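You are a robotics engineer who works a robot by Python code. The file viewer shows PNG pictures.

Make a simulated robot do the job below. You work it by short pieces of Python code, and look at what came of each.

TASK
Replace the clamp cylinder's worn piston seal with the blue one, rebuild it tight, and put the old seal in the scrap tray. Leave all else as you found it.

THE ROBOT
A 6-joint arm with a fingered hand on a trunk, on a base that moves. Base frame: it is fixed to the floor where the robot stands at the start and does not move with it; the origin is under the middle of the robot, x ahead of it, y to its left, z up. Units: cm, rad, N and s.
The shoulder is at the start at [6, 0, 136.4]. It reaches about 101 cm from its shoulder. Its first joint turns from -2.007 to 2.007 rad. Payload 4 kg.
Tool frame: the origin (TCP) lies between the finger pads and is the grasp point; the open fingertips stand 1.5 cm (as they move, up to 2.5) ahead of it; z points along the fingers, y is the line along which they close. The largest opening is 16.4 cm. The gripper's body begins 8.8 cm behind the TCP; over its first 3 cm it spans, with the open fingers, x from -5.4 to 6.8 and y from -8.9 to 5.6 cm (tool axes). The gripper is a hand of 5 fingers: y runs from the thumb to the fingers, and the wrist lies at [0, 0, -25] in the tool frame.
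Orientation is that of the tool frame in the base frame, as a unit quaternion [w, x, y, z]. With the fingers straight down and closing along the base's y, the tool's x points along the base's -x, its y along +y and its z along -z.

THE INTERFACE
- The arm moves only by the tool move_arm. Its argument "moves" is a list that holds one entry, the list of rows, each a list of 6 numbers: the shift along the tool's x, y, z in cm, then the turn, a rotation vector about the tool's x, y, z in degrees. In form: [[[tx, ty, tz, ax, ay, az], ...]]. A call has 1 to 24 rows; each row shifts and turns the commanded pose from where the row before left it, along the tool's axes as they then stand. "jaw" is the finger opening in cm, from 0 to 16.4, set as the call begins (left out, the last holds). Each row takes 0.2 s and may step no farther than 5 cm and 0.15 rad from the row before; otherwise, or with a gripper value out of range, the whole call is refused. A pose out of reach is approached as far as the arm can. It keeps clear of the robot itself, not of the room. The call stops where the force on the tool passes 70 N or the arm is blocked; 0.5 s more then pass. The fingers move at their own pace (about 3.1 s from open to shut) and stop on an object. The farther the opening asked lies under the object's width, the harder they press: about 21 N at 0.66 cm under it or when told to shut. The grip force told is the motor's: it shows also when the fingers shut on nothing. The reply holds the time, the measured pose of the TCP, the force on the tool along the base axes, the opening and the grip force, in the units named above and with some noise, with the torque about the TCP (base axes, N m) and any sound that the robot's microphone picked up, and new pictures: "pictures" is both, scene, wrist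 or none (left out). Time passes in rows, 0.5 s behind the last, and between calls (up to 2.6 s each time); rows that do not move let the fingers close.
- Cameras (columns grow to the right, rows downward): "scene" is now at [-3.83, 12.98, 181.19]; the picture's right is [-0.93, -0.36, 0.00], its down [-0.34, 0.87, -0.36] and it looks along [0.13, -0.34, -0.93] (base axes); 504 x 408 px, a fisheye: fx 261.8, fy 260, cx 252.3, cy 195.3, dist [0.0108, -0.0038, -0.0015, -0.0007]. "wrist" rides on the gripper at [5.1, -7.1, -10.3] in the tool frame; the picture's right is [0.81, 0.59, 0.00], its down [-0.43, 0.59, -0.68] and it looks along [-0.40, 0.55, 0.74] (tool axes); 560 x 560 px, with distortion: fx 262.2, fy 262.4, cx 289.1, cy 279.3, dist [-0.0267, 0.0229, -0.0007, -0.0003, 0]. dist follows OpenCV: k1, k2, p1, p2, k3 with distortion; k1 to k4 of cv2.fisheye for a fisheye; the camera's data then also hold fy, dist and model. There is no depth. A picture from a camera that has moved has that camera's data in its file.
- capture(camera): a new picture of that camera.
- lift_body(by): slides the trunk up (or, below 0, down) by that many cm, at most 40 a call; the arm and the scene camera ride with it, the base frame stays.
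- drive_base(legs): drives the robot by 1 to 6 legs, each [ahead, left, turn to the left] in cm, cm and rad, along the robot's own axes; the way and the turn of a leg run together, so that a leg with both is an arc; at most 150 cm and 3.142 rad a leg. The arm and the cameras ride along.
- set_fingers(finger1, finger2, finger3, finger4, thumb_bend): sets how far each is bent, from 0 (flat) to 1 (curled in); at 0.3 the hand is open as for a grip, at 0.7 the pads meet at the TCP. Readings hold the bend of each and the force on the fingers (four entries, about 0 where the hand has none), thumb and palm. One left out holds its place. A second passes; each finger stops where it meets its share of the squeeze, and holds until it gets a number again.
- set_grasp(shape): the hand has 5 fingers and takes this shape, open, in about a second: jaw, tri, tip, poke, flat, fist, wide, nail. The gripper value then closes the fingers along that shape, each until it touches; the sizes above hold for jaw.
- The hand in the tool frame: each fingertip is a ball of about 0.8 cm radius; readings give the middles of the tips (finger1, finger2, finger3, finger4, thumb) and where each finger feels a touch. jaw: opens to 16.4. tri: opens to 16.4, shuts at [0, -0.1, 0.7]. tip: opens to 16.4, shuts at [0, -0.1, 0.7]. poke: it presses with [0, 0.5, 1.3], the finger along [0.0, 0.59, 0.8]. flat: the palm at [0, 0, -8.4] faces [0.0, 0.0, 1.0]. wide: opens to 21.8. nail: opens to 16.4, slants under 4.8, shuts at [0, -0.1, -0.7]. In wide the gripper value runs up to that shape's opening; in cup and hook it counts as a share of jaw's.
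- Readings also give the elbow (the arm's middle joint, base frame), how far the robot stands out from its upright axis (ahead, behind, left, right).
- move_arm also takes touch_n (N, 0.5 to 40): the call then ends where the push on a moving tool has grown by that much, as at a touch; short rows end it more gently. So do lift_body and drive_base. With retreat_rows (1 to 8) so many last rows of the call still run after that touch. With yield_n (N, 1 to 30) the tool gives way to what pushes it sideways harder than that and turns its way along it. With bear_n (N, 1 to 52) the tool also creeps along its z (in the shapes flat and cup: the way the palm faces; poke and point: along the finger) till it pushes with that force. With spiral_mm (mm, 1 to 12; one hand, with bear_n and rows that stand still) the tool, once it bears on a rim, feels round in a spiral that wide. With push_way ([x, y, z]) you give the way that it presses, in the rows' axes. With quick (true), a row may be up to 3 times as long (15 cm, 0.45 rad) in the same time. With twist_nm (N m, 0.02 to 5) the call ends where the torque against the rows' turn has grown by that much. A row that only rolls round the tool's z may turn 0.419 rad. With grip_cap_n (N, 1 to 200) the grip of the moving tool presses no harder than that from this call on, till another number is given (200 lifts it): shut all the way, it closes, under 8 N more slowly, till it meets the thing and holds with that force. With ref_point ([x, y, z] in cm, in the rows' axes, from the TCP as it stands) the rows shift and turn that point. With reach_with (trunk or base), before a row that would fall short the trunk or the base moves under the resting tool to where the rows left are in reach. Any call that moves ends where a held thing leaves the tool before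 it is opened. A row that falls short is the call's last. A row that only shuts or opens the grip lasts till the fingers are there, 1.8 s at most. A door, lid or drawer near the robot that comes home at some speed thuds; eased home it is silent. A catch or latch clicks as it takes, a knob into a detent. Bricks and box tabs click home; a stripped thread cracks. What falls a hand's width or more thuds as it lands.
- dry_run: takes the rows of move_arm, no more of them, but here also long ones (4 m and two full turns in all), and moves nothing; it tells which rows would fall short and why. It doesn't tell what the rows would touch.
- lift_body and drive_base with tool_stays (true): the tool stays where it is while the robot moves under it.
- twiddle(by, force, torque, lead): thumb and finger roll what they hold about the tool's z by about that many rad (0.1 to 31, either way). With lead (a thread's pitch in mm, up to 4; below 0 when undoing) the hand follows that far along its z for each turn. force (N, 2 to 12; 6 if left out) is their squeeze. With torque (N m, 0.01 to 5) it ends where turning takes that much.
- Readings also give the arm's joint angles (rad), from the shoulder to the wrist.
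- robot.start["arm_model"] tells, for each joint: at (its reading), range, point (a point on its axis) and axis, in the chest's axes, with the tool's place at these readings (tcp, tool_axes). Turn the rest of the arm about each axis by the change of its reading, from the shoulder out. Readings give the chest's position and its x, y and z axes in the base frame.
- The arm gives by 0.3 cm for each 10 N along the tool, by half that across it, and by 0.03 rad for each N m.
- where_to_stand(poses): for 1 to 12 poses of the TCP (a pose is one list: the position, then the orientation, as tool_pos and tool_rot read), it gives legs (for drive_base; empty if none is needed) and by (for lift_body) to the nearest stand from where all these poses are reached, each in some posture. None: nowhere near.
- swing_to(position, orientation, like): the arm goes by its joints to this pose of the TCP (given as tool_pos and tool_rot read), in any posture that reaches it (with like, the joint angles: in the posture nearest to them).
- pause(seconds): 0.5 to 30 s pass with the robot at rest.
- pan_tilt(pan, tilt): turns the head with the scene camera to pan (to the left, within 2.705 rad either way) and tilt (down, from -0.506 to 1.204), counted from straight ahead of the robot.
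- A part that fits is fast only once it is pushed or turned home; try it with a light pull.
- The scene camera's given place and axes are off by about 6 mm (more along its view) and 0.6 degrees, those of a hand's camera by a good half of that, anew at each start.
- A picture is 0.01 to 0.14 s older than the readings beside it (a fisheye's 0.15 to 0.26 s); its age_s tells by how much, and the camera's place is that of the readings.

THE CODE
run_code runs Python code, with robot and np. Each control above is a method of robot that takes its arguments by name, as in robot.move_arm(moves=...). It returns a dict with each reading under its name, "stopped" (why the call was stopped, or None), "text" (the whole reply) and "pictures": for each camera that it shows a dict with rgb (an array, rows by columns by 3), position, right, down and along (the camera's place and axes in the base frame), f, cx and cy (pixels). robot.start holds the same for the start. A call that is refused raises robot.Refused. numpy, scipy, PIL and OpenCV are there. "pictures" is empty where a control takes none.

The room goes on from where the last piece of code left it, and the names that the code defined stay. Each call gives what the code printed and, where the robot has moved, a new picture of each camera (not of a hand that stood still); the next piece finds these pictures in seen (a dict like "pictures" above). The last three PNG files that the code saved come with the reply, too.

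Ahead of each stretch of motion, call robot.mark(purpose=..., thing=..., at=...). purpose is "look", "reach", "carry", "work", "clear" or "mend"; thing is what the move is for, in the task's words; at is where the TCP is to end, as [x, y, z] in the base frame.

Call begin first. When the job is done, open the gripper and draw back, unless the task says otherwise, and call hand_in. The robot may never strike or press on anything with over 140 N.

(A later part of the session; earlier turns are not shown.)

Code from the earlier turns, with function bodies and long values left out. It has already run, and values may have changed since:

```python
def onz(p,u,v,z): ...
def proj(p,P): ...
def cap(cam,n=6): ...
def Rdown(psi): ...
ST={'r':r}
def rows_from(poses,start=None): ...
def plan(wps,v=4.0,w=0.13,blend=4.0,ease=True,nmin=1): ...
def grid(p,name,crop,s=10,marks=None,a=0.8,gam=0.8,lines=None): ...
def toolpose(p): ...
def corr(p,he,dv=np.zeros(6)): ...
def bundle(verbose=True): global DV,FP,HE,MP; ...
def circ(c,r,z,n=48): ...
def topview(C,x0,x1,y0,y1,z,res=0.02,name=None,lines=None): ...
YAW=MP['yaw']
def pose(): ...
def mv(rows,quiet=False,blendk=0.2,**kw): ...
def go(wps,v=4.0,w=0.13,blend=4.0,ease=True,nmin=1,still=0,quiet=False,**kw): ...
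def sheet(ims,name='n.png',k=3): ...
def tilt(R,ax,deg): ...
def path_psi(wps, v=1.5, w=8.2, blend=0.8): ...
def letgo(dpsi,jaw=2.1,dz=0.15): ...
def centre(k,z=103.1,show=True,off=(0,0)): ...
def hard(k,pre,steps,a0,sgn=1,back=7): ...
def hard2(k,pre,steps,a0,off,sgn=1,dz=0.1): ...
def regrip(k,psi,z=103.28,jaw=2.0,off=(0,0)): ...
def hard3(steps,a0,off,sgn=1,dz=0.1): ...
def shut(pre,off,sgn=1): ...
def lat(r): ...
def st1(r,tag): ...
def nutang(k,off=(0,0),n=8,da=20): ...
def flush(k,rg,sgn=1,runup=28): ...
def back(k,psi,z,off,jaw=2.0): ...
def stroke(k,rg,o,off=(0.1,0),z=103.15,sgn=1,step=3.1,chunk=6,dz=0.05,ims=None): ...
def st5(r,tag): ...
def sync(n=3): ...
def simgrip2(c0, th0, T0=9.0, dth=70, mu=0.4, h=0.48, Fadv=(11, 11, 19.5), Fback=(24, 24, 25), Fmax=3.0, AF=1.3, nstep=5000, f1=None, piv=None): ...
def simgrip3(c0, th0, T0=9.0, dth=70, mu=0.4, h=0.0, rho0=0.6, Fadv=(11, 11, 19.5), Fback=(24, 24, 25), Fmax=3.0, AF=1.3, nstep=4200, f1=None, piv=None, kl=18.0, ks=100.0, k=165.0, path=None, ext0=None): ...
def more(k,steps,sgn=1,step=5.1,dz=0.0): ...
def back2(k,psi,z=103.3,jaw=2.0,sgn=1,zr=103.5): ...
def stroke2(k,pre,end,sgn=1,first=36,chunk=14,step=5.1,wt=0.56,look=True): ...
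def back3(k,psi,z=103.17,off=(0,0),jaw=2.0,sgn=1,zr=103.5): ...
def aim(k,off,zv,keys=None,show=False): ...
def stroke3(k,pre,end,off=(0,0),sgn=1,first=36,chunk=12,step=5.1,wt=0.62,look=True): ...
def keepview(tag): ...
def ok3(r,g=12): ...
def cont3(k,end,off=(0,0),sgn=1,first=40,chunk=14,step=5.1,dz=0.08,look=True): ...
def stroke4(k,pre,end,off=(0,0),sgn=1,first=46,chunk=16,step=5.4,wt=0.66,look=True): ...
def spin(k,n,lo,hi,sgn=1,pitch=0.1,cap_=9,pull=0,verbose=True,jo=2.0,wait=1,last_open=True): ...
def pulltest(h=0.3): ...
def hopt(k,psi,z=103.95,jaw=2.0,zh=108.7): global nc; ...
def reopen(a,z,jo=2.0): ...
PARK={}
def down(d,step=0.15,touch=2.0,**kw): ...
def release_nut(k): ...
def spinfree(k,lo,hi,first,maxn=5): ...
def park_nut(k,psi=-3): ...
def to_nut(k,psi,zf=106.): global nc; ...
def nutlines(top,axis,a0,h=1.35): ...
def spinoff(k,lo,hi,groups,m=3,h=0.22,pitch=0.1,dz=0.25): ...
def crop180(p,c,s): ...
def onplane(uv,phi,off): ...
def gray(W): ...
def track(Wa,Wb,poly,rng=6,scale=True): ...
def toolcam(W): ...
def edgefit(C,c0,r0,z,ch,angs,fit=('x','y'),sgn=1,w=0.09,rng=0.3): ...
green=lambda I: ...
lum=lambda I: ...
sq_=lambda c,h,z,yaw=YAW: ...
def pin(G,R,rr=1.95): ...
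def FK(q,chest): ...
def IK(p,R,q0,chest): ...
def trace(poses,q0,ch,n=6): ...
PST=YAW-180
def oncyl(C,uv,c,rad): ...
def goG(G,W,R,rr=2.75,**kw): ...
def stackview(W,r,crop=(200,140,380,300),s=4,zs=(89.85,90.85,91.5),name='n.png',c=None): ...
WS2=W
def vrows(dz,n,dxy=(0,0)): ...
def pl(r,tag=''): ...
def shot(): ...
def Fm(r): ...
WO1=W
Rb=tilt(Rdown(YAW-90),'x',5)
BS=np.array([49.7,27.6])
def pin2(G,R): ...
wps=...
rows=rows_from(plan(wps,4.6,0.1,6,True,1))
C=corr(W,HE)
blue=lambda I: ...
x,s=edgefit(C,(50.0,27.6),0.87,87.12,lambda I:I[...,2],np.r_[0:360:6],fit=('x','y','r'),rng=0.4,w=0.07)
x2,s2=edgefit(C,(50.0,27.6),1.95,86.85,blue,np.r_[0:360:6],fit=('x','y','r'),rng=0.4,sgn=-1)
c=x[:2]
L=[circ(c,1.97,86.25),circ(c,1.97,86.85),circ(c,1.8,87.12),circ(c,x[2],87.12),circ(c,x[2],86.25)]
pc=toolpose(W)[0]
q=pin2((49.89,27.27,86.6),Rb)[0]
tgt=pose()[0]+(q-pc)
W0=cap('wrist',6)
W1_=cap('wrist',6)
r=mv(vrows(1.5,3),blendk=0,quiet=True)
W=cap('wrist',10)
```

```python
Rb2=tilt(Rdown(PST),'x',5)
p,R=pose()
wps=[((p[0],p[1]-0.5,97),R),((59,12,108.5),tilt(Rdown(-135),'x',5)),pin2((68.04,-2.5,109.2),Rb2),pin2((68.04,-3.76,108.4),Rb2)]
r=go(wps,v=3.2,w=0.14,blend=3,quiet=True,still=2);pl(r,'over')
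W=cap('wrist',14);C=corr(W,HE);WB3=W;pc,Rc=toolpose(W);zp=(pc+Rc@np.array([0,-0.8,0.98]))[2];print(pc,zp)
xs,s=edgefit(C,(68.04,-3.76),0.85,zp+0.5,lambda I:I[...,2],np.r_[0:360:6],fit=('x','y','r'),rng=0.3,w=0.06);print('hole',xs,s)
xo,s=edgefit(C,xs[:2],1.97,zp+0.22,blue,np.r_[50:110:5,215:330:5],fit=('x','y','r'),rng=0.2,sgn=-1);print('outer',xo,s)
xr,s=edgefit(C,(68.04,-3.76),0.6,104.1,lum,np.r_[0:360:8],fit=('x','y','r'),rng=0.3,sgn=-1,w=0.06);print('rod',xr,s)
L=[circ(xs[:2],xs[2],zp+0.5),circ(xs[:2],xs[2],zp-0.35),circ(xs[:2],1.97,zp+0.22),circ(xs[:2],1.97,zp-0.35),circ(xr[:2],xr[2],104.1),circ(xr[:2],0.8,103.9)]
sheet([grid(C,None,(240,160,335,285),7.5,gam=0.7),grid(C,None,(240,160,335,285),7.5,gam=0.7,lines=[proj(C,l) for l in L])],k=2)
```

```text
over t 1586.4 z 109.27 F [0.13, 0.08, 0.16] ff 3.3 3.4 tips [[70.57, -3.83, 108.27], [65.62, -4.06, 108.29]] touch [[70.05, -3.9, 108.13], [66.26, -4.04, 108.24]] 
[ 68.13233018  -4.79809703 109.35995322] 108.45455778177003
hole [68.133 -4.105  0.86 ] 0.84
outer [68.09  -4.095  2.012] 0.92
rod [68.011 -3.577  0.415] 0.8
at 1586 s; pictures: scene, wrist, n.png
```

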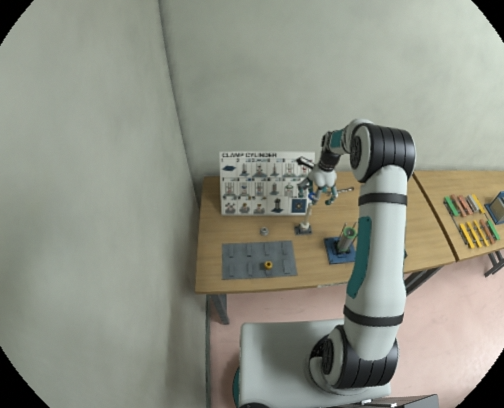

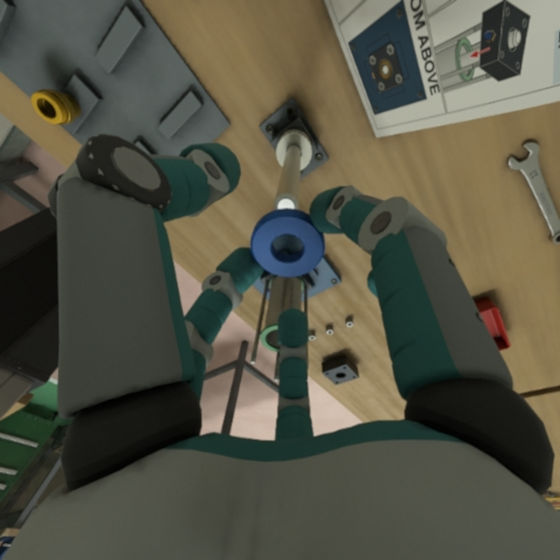

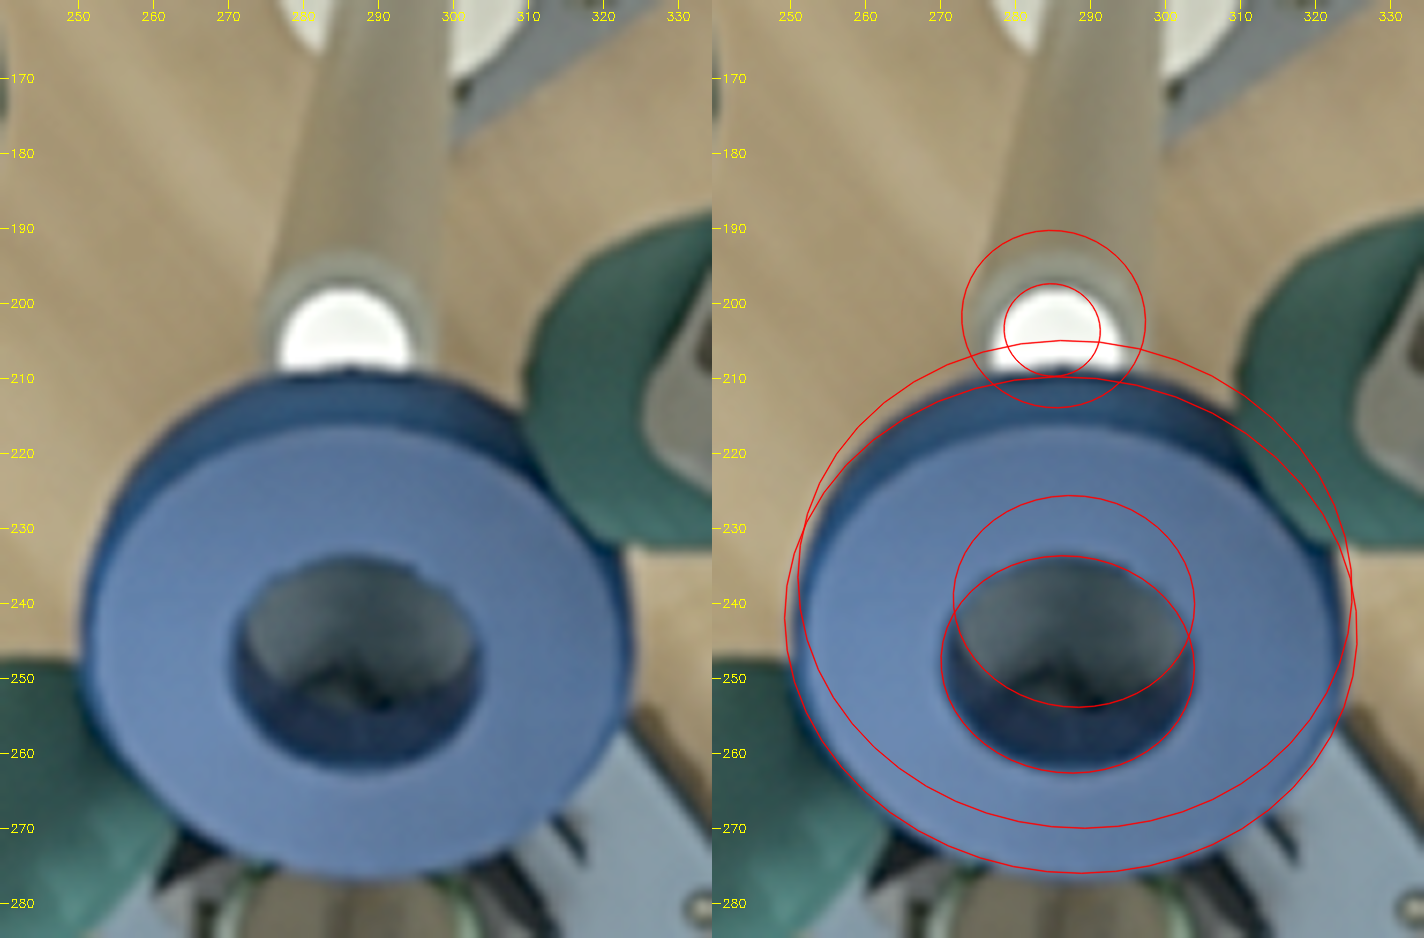

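```python
xr,s=edgefit(C,onz(C,285.7,206,104.1)[:2],0.57,104.1,lum,np.r_[-20:140:8],fit=('x','y'),rng=0.15,sgn=-1,w=0.06);print('rod',xr,s,onz(C,285.7,206,104.1))
d=xr[:2]-(xs[:2]+xo[:2])/2;print('shift',d)
r=mv(vrows(-1.2,1,d)+vrows(-2.0,2),blendk=0,quiet=True);pl(r,'near')
W0=cap('wrist',8)
r=mv(vrows(-2.4,12),blendk=0,quiet=True,touch_n=1.5);pl(r,'thread')
W=cap('wrist',8)
sheet([grid(corr(w,HE),None,(235,170,345,300),6,gam=0.7) for w in(W0,W)],k=2)
```

```text
rod [67.927 -3.788] 0.98 [ 67.96960399  -3.74224831 104.1       ]
shift [-0.1845  0.312 ]
near t 1587.5 z 106.19 F [-0.3, 0.3, -0.7] ff 3.4 3.5 tips [[70.2, -3.52, 105.19], [65.25, -3.75, 105.21]] touch [[69.57, -3.51, 105.17], [65.88, -3.74, 105.2]] 
thread t 1590.4 z 103.81 F [0.3, -0.7, 0.2] ff 3.4 3.3 tips [[70.3, -3.6, 102.81], [65.35, -3.83, 102.83]] touch [[69.75, -3.61, 102.74], [65.96, -3.82, 102.75]]
at 1590 s; pictures: scene, wrist, n.png
```

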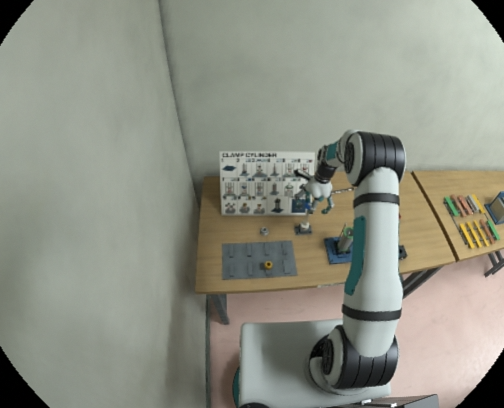

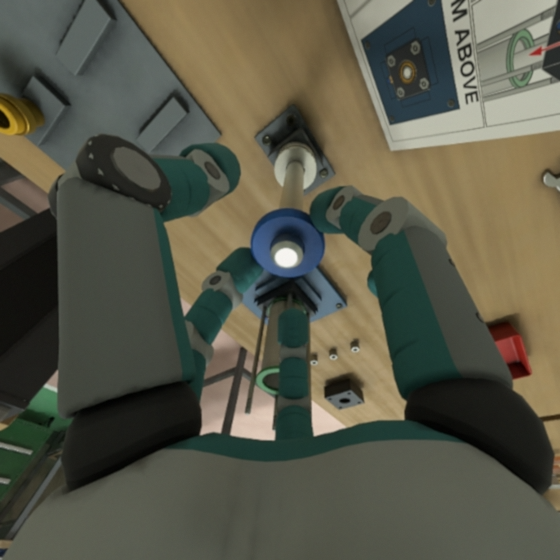

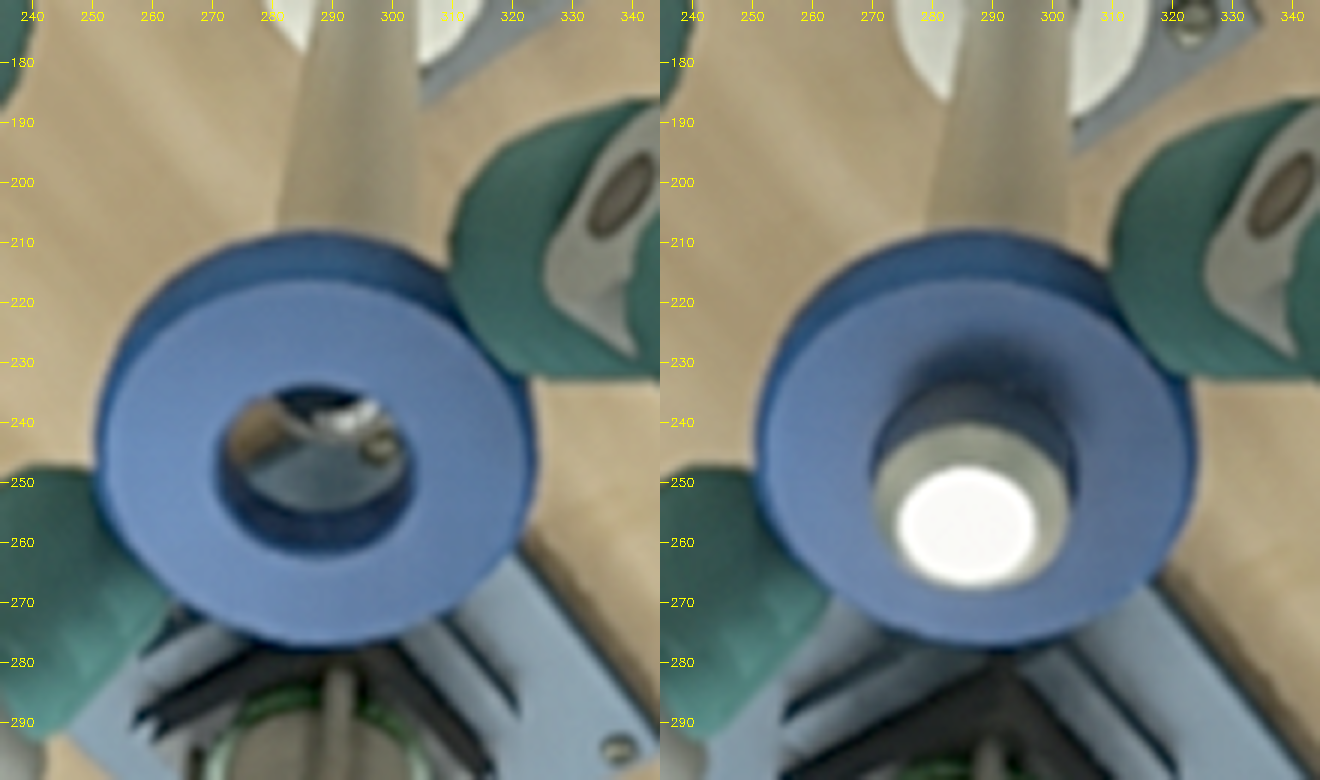

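```python
OG=np.array([0,-0.8,0.98])
def pinG(G,t): R=tilt(Rdown(PST),'x',-t);return (np.array(G,float)-R@OG,R)
p,R=pose();G=p+R@OG;print(G)
def arc(G,z0,z1,t0,t1,n): return [pinG((G[0],G[1],z0+(z1-z0)*i/n),t0+(t1-t0)*i/n) for i in range(1,n+1)]
wps=arc(G,G[2],100.8,-5,-5,1)+arc(G,100.8,96.5,-5,42,10)
r=go(wps,v=0.8,w=0.085,blend=0.1,quiet=True,touch_n=3.5);pl(r,'tilted');print(r['moment'])
W=cap('wrist',10);WB4=W
sheet([grid(corr(w,HE),None,(215,150,375,310),4.5,gam=0.6) for w in(WO1,W)],k=2)
```

```text
[ 67.86894274  -3.46198482 102.76854969]
tilted t 1594.3 z 97.75 F [-0.2, -0.1, 0.9] ff 3.9 3.2 tips [[70.3, -3.44, 96.53], [65.42, -3.71, 96.45]] touch [[69.85, -3.47, 96.52], [65.99, -3.64, 96.45]] 
[-0.01, -0.01, 0.0]
at 1594 s; pictures: scene, wrist, n.png
```

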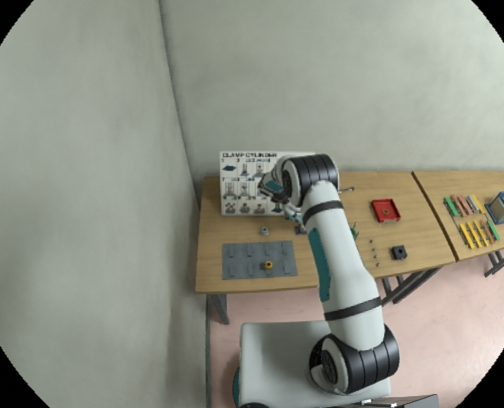

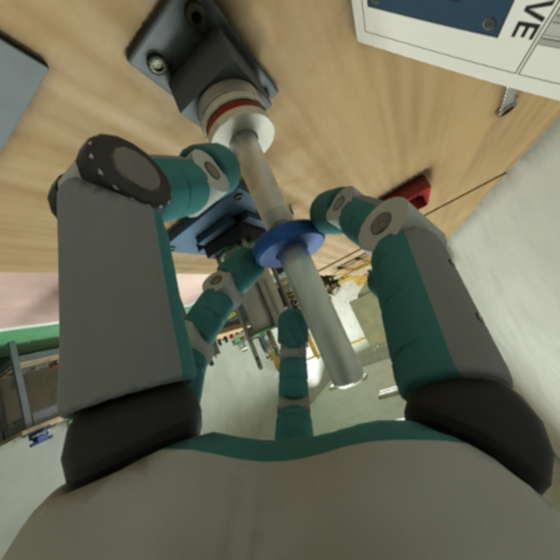

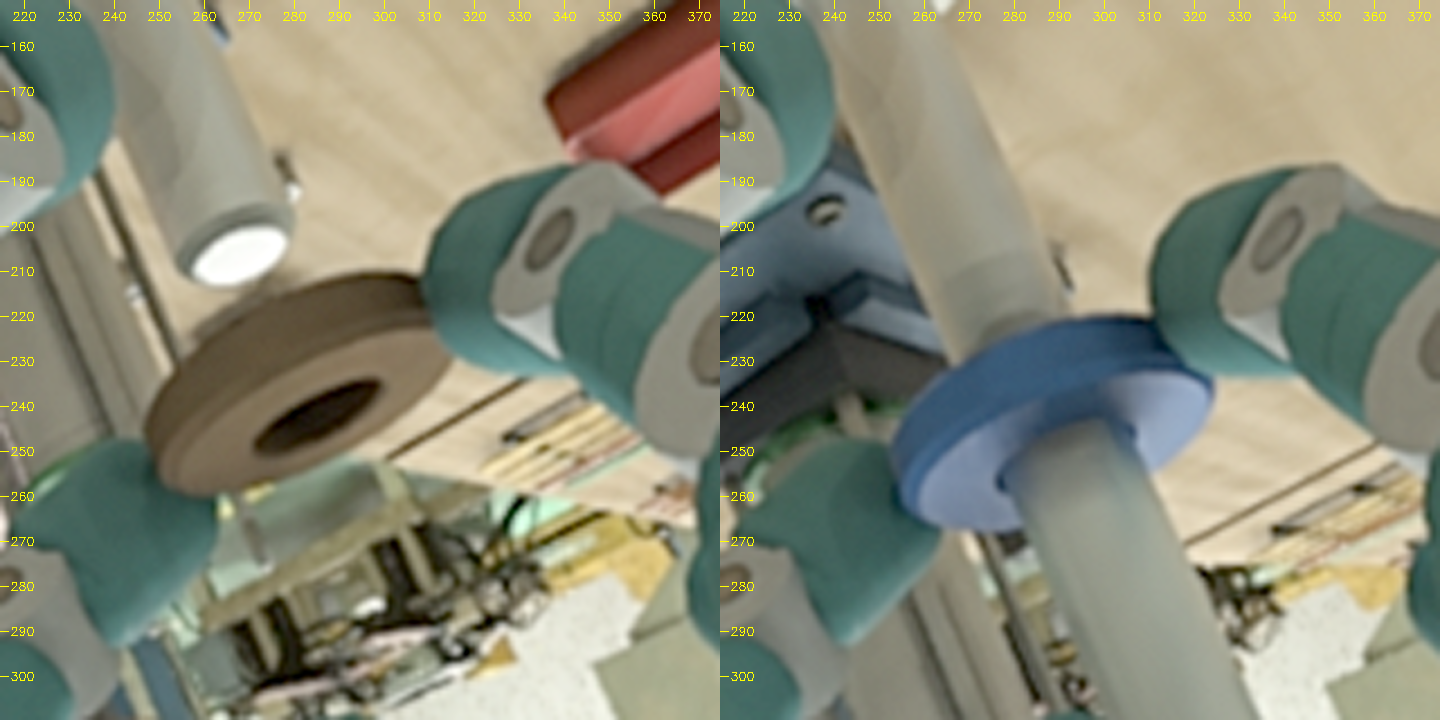

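```python
r=mv(vrows(-5.4,9,(0.05,-0.08)),blendk=0,quiet=True,touch_n=3);pl(r,'down')
if not r['stopped']:
    r=mv(vrows(-1.4,10),blendk=0,quiet=True,touch_n=2.5);pl(r,'seat')
W=cap('wrist',12);WB5=W
sheet([grid(corr(w,HE),None,(215,150,345,290),5.5,gam=0.6) for w in(WS2,W)],k=2)
```

```text
down t 1597.0 z 92.35 F [1.5, 1.1, -0.6] ff 4.3 3.1 tips [[70.32, -3.59, 91.13], [65.44, -3.86, 91.05]] touch [[69.78, -3.56, 91.07], [66.07, -3.72, 91.01]] 
seat t 1599.2 z 91.15 F [1.5, -0.2, 0.7] ff 1.3 1.4 tips [[70.47, -3.55, 89.94], [65.89, -3.74, 89.94]] touch [[69.95, -3.53, 90.0], [66.24, -3.61, 90.0]]
at 1599 s; pictures: scene, wrist, n.png
```

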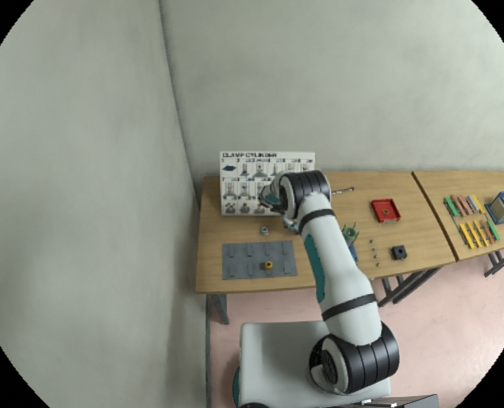

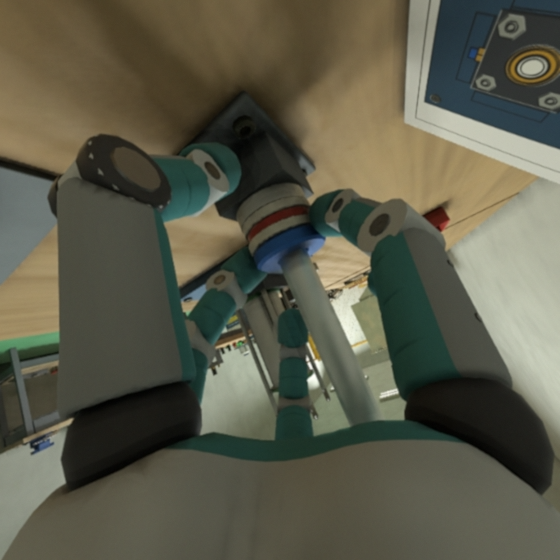

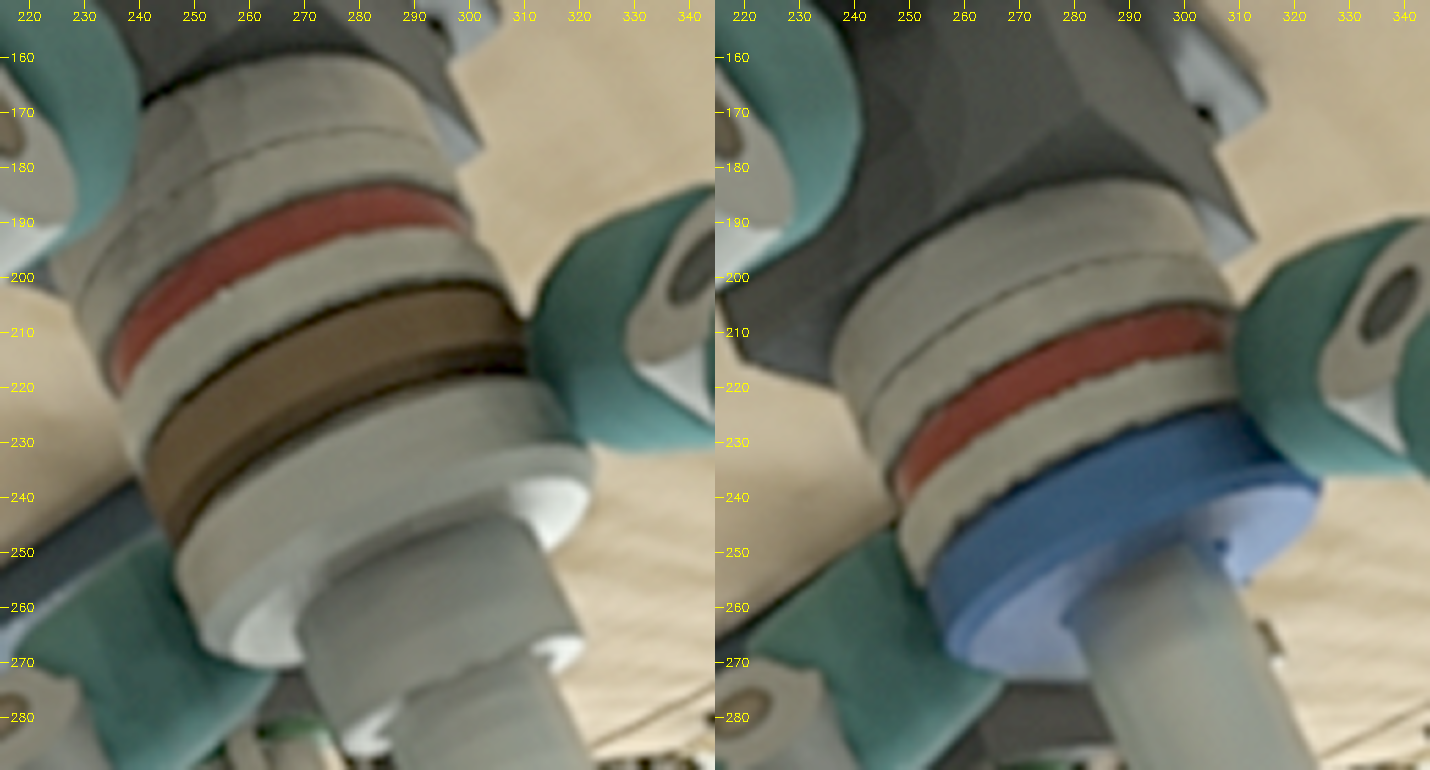

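```python
robot.mark(purpose='clear',thing='blue seal',at=[68.0,-3.7,95.0])
for i in range(2):
    r=robot.set_fingers(finger1=0.57,finger4=0.57);ST['r']=r;pl(r,'open')
    if max(r['bend'][0],r['bend'][3])<0.59: break
W0=cap('wrist',8);WB6=W0
SC=PARK['sleeve']['c']+[0.03,0.05];Rv0=Rdown(PST);ON=np.array([0,-0.55,0.95])
robot.mark(purpose='reach',thing='piston top (grey sleeve)',at=(np.array([*SC,86.9])-Rv0@ON).round(2).tolist())
p,R=pose()
wps=[((p[0],p[1],95),R),((68.0,3.5,95.8),R),((67.4,11,94.5),tilt(Rdown(PST),'x',-14)),(np.array([*SC,91.5])-Rv0@ON,Rv0),(np.array([*SC,88.6])-Rv0@ON,Rv0)]
r=go(wps,v=2.0,w=0.12,blend=1.5,still=1,quiet=True);pl(r,'at')
W=cap('wrist',10);C=corr(W,HE);pc,Rc=toolpose(W)
x,s=edgefit(C,SC,0.88,87.2,lum,np.r_[0:360:8],fit=('x','y'),rng=0.4);print(x,s,pc,pose()[0])
L=[circ(x,0.88,87.2),circ(x,1.2,87.2),circ(x,1.2,86.0),circ(x,1.95,85.1),circ(x,1.75,86.0)]
sheet([grid(corr(W0,HE),None,(215,150,345,290),5.5,gam=0.6),grid(C,None,(215,150,345,290),5.5,gam=0.6,lines=[proj(C,l) for l in L])],k=2)
```

```text
open t 1600.5 z 91.11 F [0.09, -0.01, 0.47] ff 0.0 0.1 tips [[71.24, -3.12, 89.71], [65.06, -3.6, 89.68]] touch [None, None] 
at t 1603.8 z 89.68 F [-0.7, 0.7, -0.4] ff 0.0 0.0 tips [[70.57, 14.93, 88.97], [63.52, 14.31, 88.92]] touch [None, None] 
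[67.097 14.109] 1.0 [67.07358368 13.50045719 89.63889393] [67.18037004 13.5740899  89.576     ]
at 1604 s; pictures: scene, wrist, n.png
```

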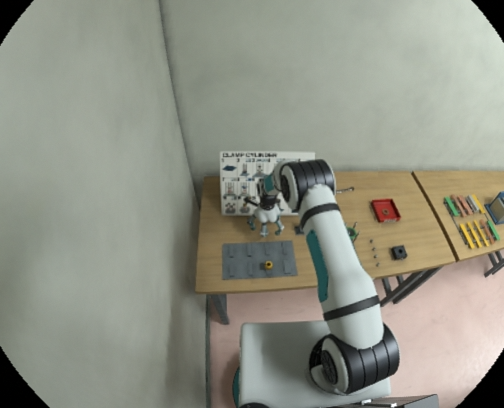

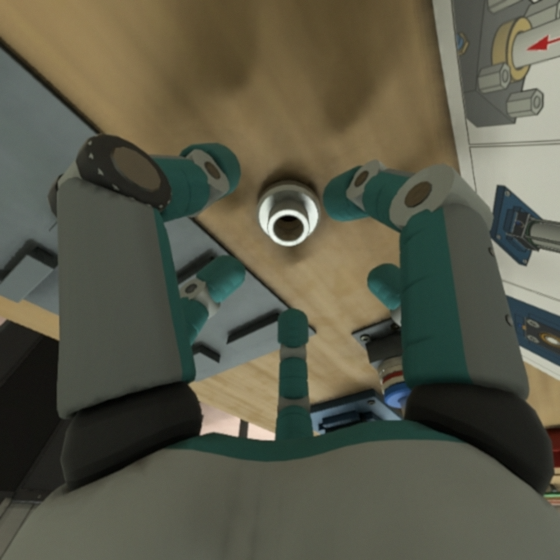

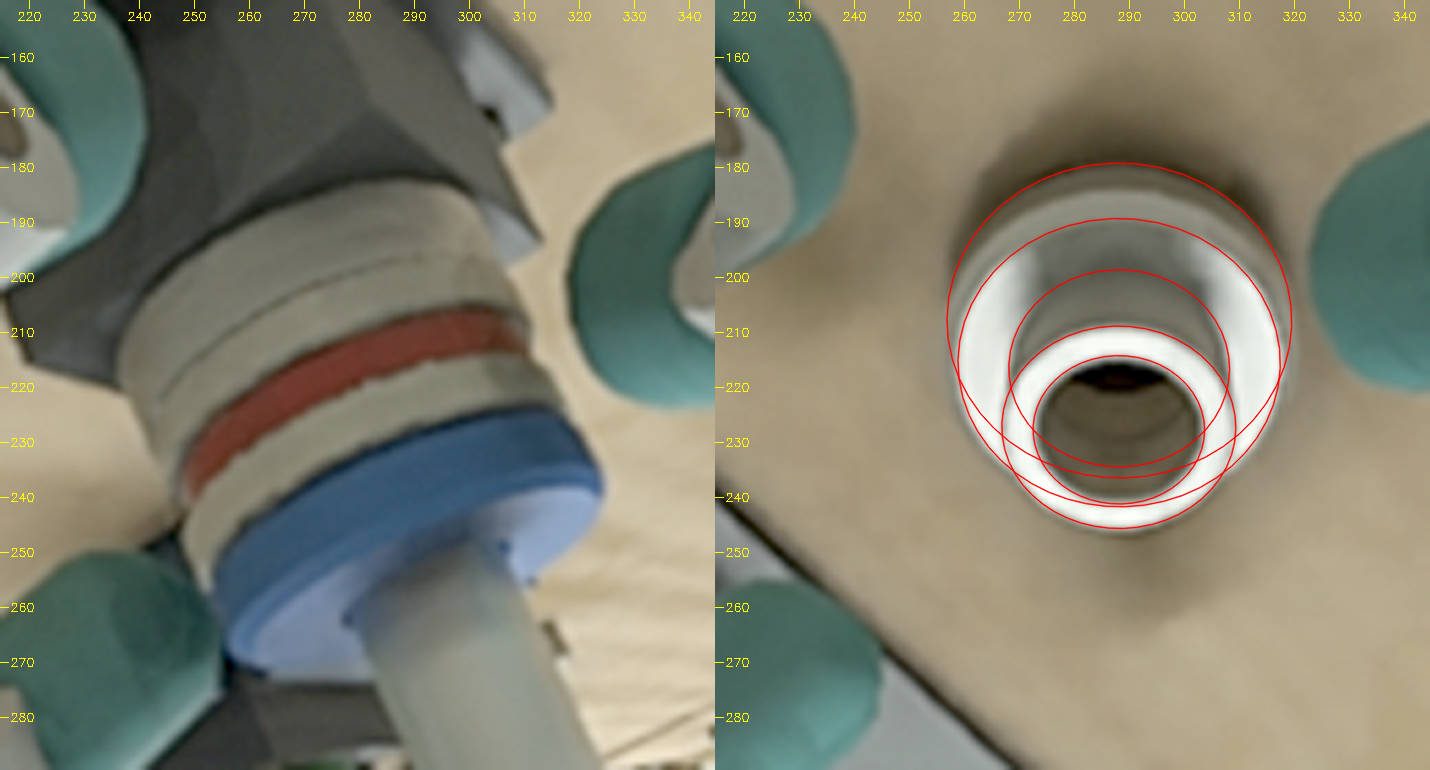

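```python
q=np.array([*x,86.85])-Rv0@ON;tgt=pose()[0]+(q-pc);tgt[2]=87.78;print(tgt)
r=go([(tgt,Rv0)],v=1.0,touch_n=3,quiet=True);pl(r,'down')
for i in range(5):
    r=robot.set_fingers(finger1=0.72,finger4=0.72);ST['r']=r;pl(r)
    if min(r['finger forces'][0],r['finger forces'][3])>2.5: break
W1_=cap('wrist',6)
robot.mark(purpose='carry',thing='piston top (grey sleeve)',at=[68.0,-3.7,93.6])
r=mv(vrows(1.5,3),blendk=0,quiet=True);pl(r,'lift')
W=cap('wrist',10);WS6=W
sheet([grid(corr(w,HE),None,(225,180,355,300),5.5,gam=0.6) for w in(W1_,W)],k=2)
```

```text
[67.23874892 13.63374509 87.78      ]
down t 1605.1 z 87.77 F [-0.5, -0.4, 0.6] ff 0.1 0.0 tips [[70.69, 14.96, 87.06], [63.64, 14.34, 87.01]] touch [None, None] 
 t 1606.3 z 87.78 F [-0.34, 0.19, -0.13] ff 0.0 0.0 tips [[69.79, 14.57, 86.89], [64.57, 14.14, 86.83]] touch [None, None] 
 t 1607.6 z 87.97 F [0.08, -0.07, 0.44] ff 1.9 1.6 tips [[68.9, 14.28, 87.03], [65.27, 14.08, 86.98]] touch [[68.26, 14.24, 87.01], [65.98, 13.92, 86.99]] 
 t 1608.5 z 87.97 F [0.26, 0.8, 1.85] ff 4.5 4.2 tips [[68.8, 14.2, 86.98], [65.34, 13.96, 86.98]] touch [[68.18, 14.2, 86.99], [65.92, 14.04, 86.99]] 
lift t 1609.4 z 89.38 F [-0.4, 0.7, -0.5] ff 3.8 3.8 tips [[68.92, 14.1, 88.38], [65.46, 13.86, 88.39]] touch [[68.33, 14.07, 88.39], [65.97, 13.9, 88.33]]
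at 1609 s; pictures: scene, wrist, n.png
```

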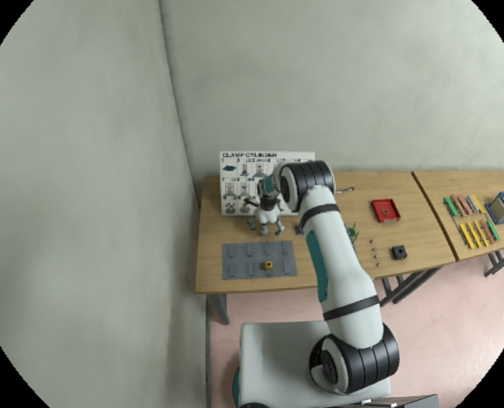

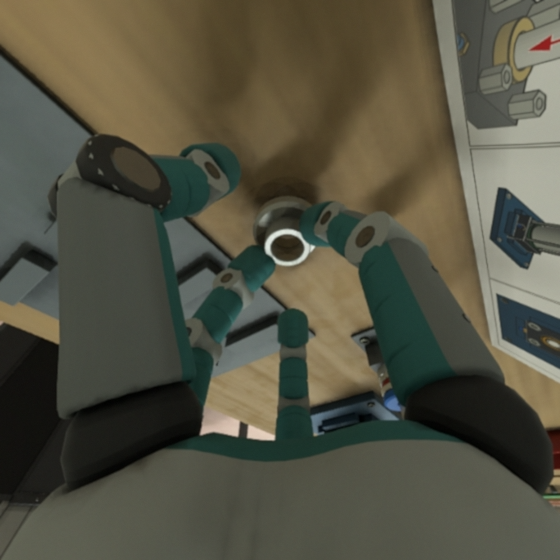

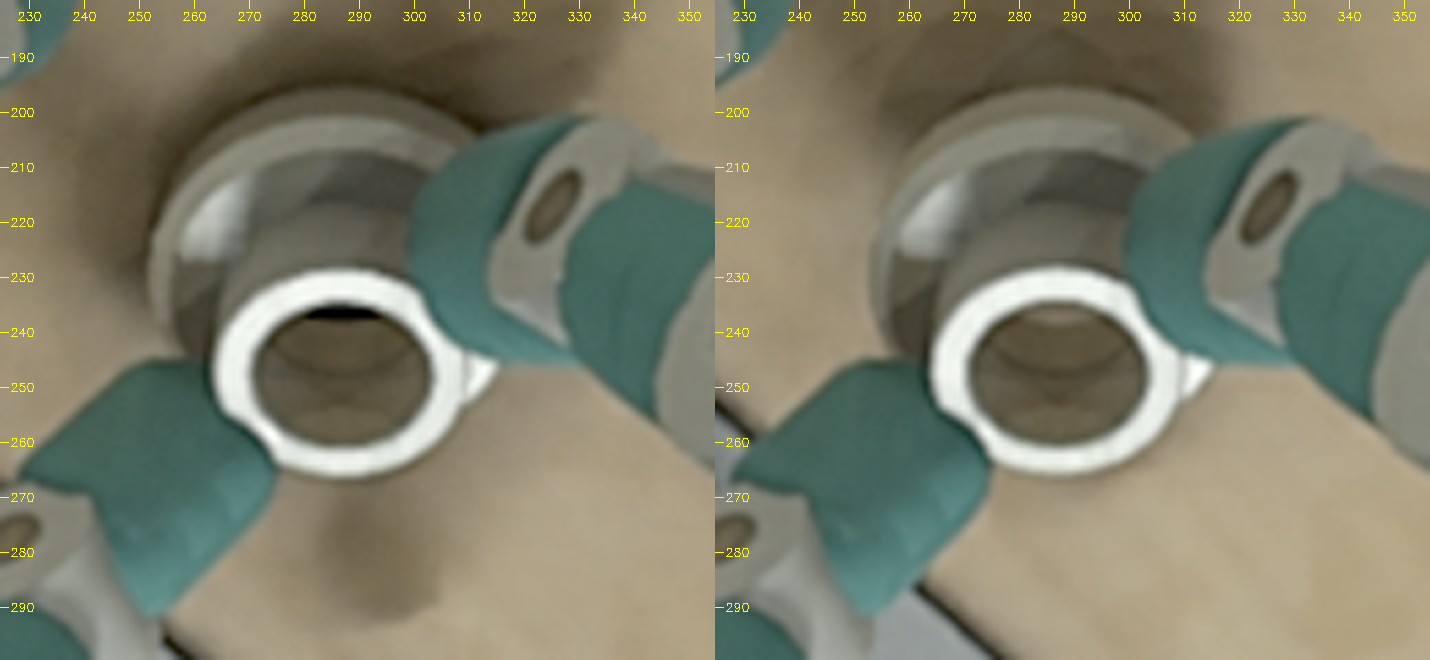

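```python
p,R=pose();q=np.array([67.95,-3.7,111.3])-Rv0@np.array([0,-0.55,0])
r=go([((p[0],p[1]-0.5,103),R),((q[0],q[1]+4,111.6),R),(q,Rv0)],v=3.0,blend=3,quiet=True,still=2);pl(r,'over')
W=cap('wrist',14);C=corr(W,HE);pc,Rc=toolpose(W);zt=pc[2]-0.65;print(pc)
xs,s=edgefit(C,(67.95,-3.7),0.88,zt,lum,np.r_[0:360:8],fit=('x','y','r'),rng=0.4,w=0.06);print('hole',xs,s)
xb,s=edgefit(C,xs[:2],1.95,zt-2.1,lambda I:I[...,0]-I[...,2]+0.3*I[...,0],np.r_[40:125:5],fit=('x','y'),rng=0.15);print('bottom',xb,s)
xr,s=edgefit(C,(67.95,-3.76),0.57,104.1,lum,np.r_[-20:140:8],fit=('x','y'),rng=0.4,sgn=-1,w=0.06);print('rod',xr,s)
L=[circ(xs[:2],xs[2],zt),circ(xs[:2],1.95,zt-2.1),circ(xs[:2],1.75,zt-1.2),circ(xr[:2],0.57,104.1),circ(xr[:2],0.8,103.9)]
sheet([grid(C,None,(240,150,335,275),7.5,gam=0.7),grid(C,None,(240,150,335,275),7.5,gam=0.7,lines=[proj(C,l) for l in L])],k=2)
```

```text
over t 1612.6 z 111.49 F [0.12, 0.13, -0.1] ff 3.8 3.7 tips [[69.38, -3.75, 110.5], [65.92, -3.99, 110.5]] touch [[68.73, -3.76, 110.45], [66.5, -3.89, 110.55]] 
[ 67.68389654  -4.33134147 111.34546705]
hole [67.632 -3.761  0.863] 1.0
bottom [67.586 -3.834] 0.58
rod [67.957 -3.73 ] 0.97
at 1613 s; pictures: scene, wrist, n.png
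```

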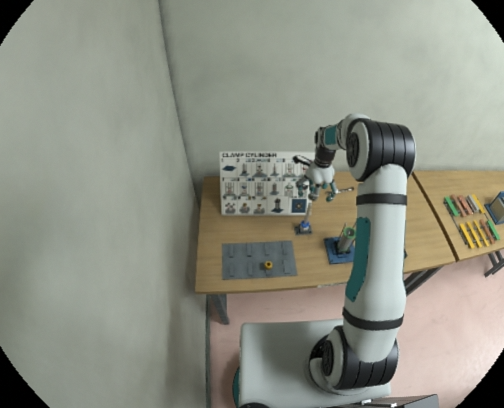

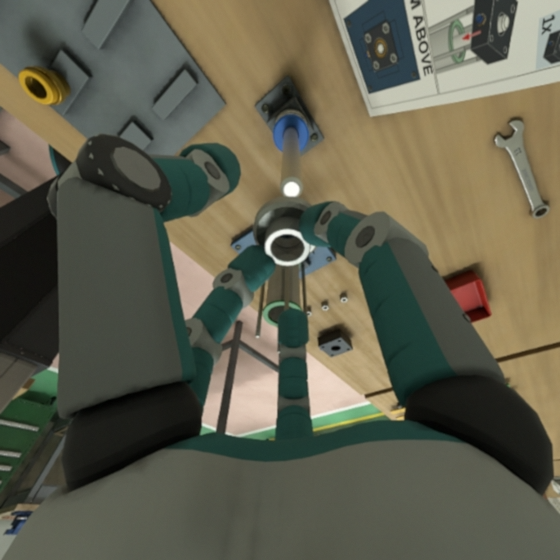

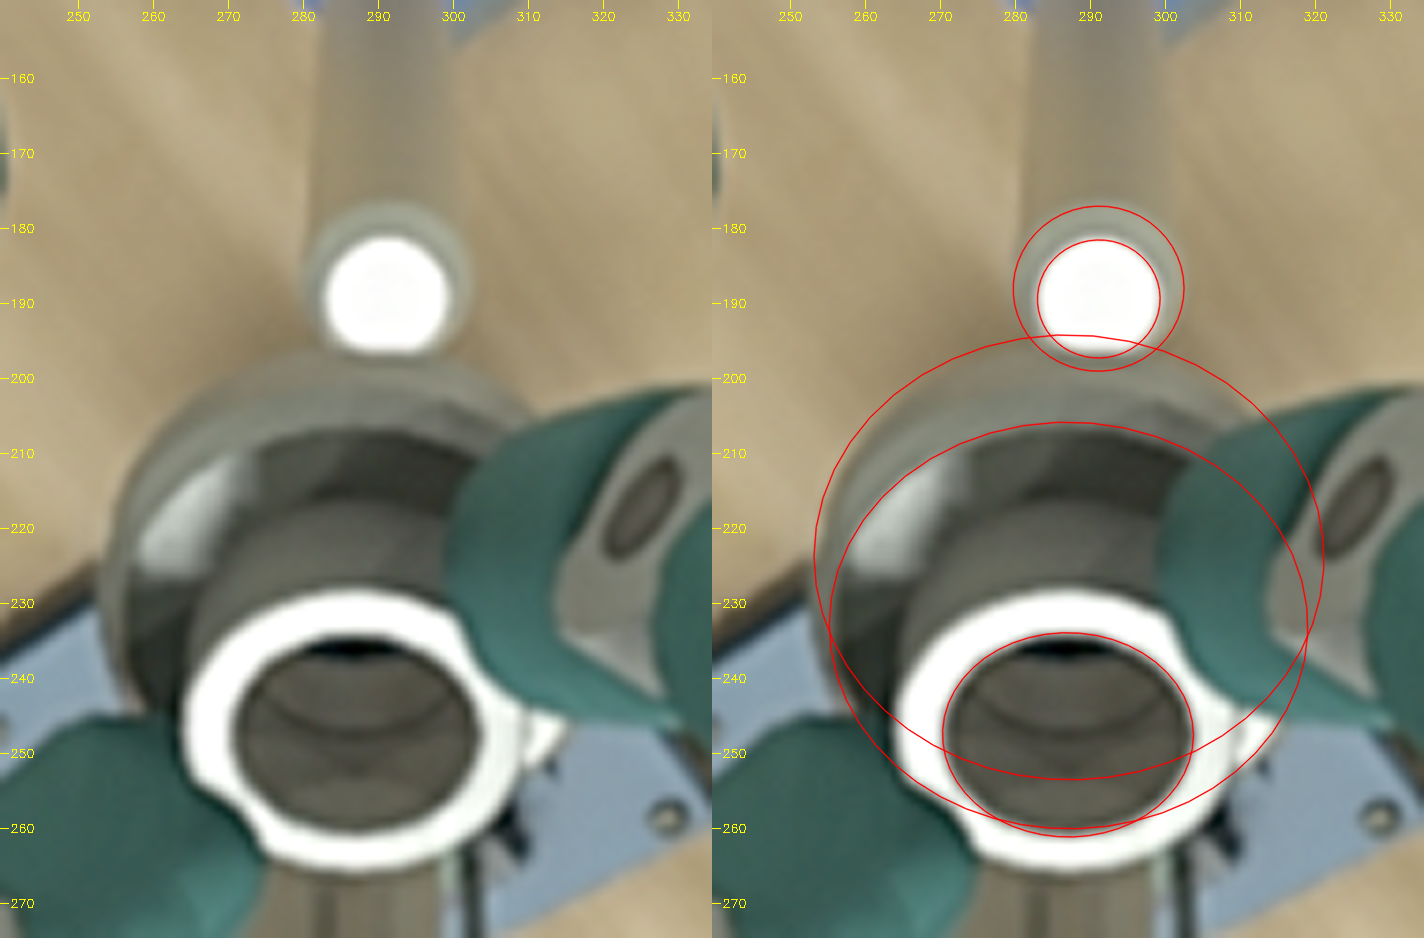

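```python
d=xr[:2]-(xs[:2]+xb[:2])/2;print(d)
r=mv(vrows(-1.5,1,d)+vrows(-2.3,2),blendk=0,quiet=True);pl(r,'near')
W0=cap('wrist',6)
r=mv(vrows(-1.6,8)+vrows(-1.6,4),blendk=0,quiet=True,touch_n=1.6);pl(r,'thread')
W=cap('wrist',8)
sheet([grid(corr(w,HE),None,(235,170,345,300),6,gam=0.7) for w in(W0,W)],k=2)
```

```text
[0.348  0.0675]
near t 1613.6 z 107.56 F [-0.1, -0.6, -0.9] ff 3.6 3.7 tips [[69.8, -3.62, 106.57], [66.34, -3.86, 106.57]] touch [[69.27, -3.67, 106.52], [66.97, -3.81, 106.47]] 
thread t 1616.4 z 104.41 F [-0.8, 0.2, 0.6] ff 3.5 3.9 tips [[69.94, -3.6, 103.42], [66.48, -3.84, 103.42]] touch [[69.28, -3.66, 103.39], [67.05, -3.8, 103.41]]
at 1616 s; pictures: scene, wrist, n.png
```

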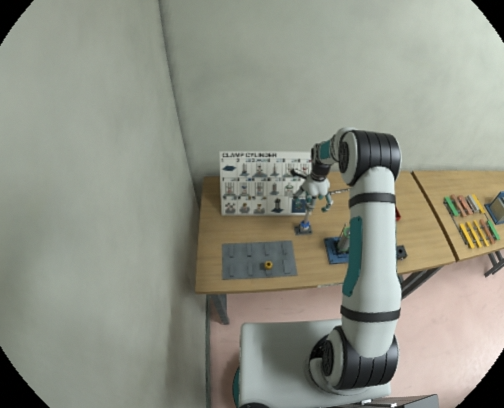

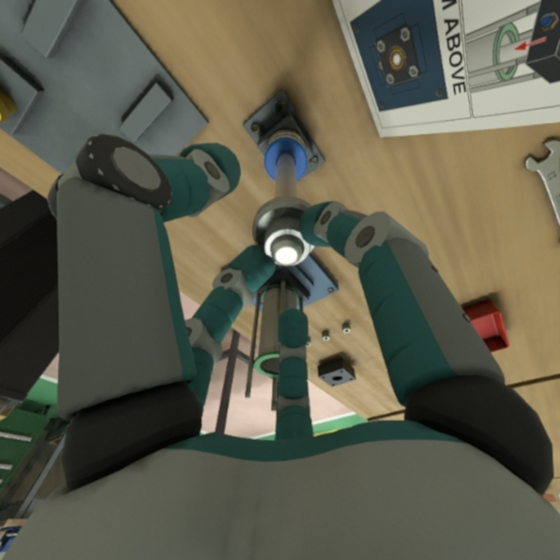

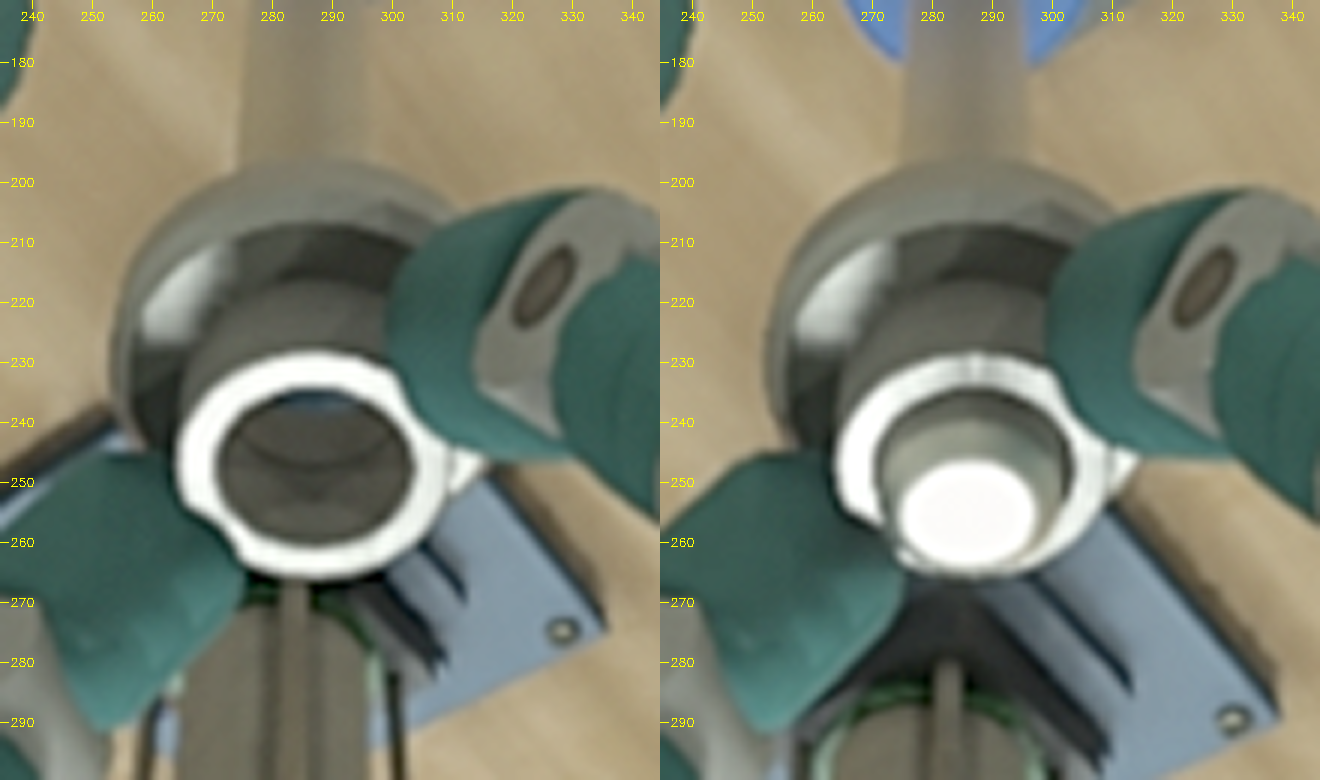

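```python
OG=np.array([0,-0.5,0.98]);p,R=pose();G=p+R@OG;print(G)
wps=arc(G,G[2],101.5,0,0,1)+arc(G,101.5,96.5,0,42,10)
r=go(wps,v=0.8,w=0.085,blend=0.1,quiet=True,touch_n=3.5);pl(r,'tilted')
W0=cap('wrist',6)
if not r['stopped']:
    r=mv(vrows(-3.0,5)+vrows(-1.4,9),blendk=0,quiet=True,touch_n=2.5);pl(r,'seat')
W=cap('wrist',10);WS7=W
sheet([grid(corr(w,HE),None,(205,120,345,290),5,gam=0.6) for w in(W0,W)],k=2)
```

```text
[ 68.25156386  -3.70304145 103.35780658]
tilted t 1619.7 z 97.55 F [-0.5, 0.4, -0.9] ff 3.5 4.3 tips [[69.91, -3.66, 96.49], [66.44, -3.87, 96.49]] touch [[69.36, -3.64, 96.46], [67.07, -3.86, 96.48]] 
seat t 1623.1 z 93.76 F [0.4, 1.0, 1.0] ff 3.0 4.2 tips [[69.77, -3.7, 92.87], [66.49, -4.07, 92.74]] touch [[69.28, -3.73, 92.76], [66.82, -3.94, 92.7]] stopped in row 13: the force on the tool changed by as much
at 1623 s; pictures: scene, wrist, n.png
```

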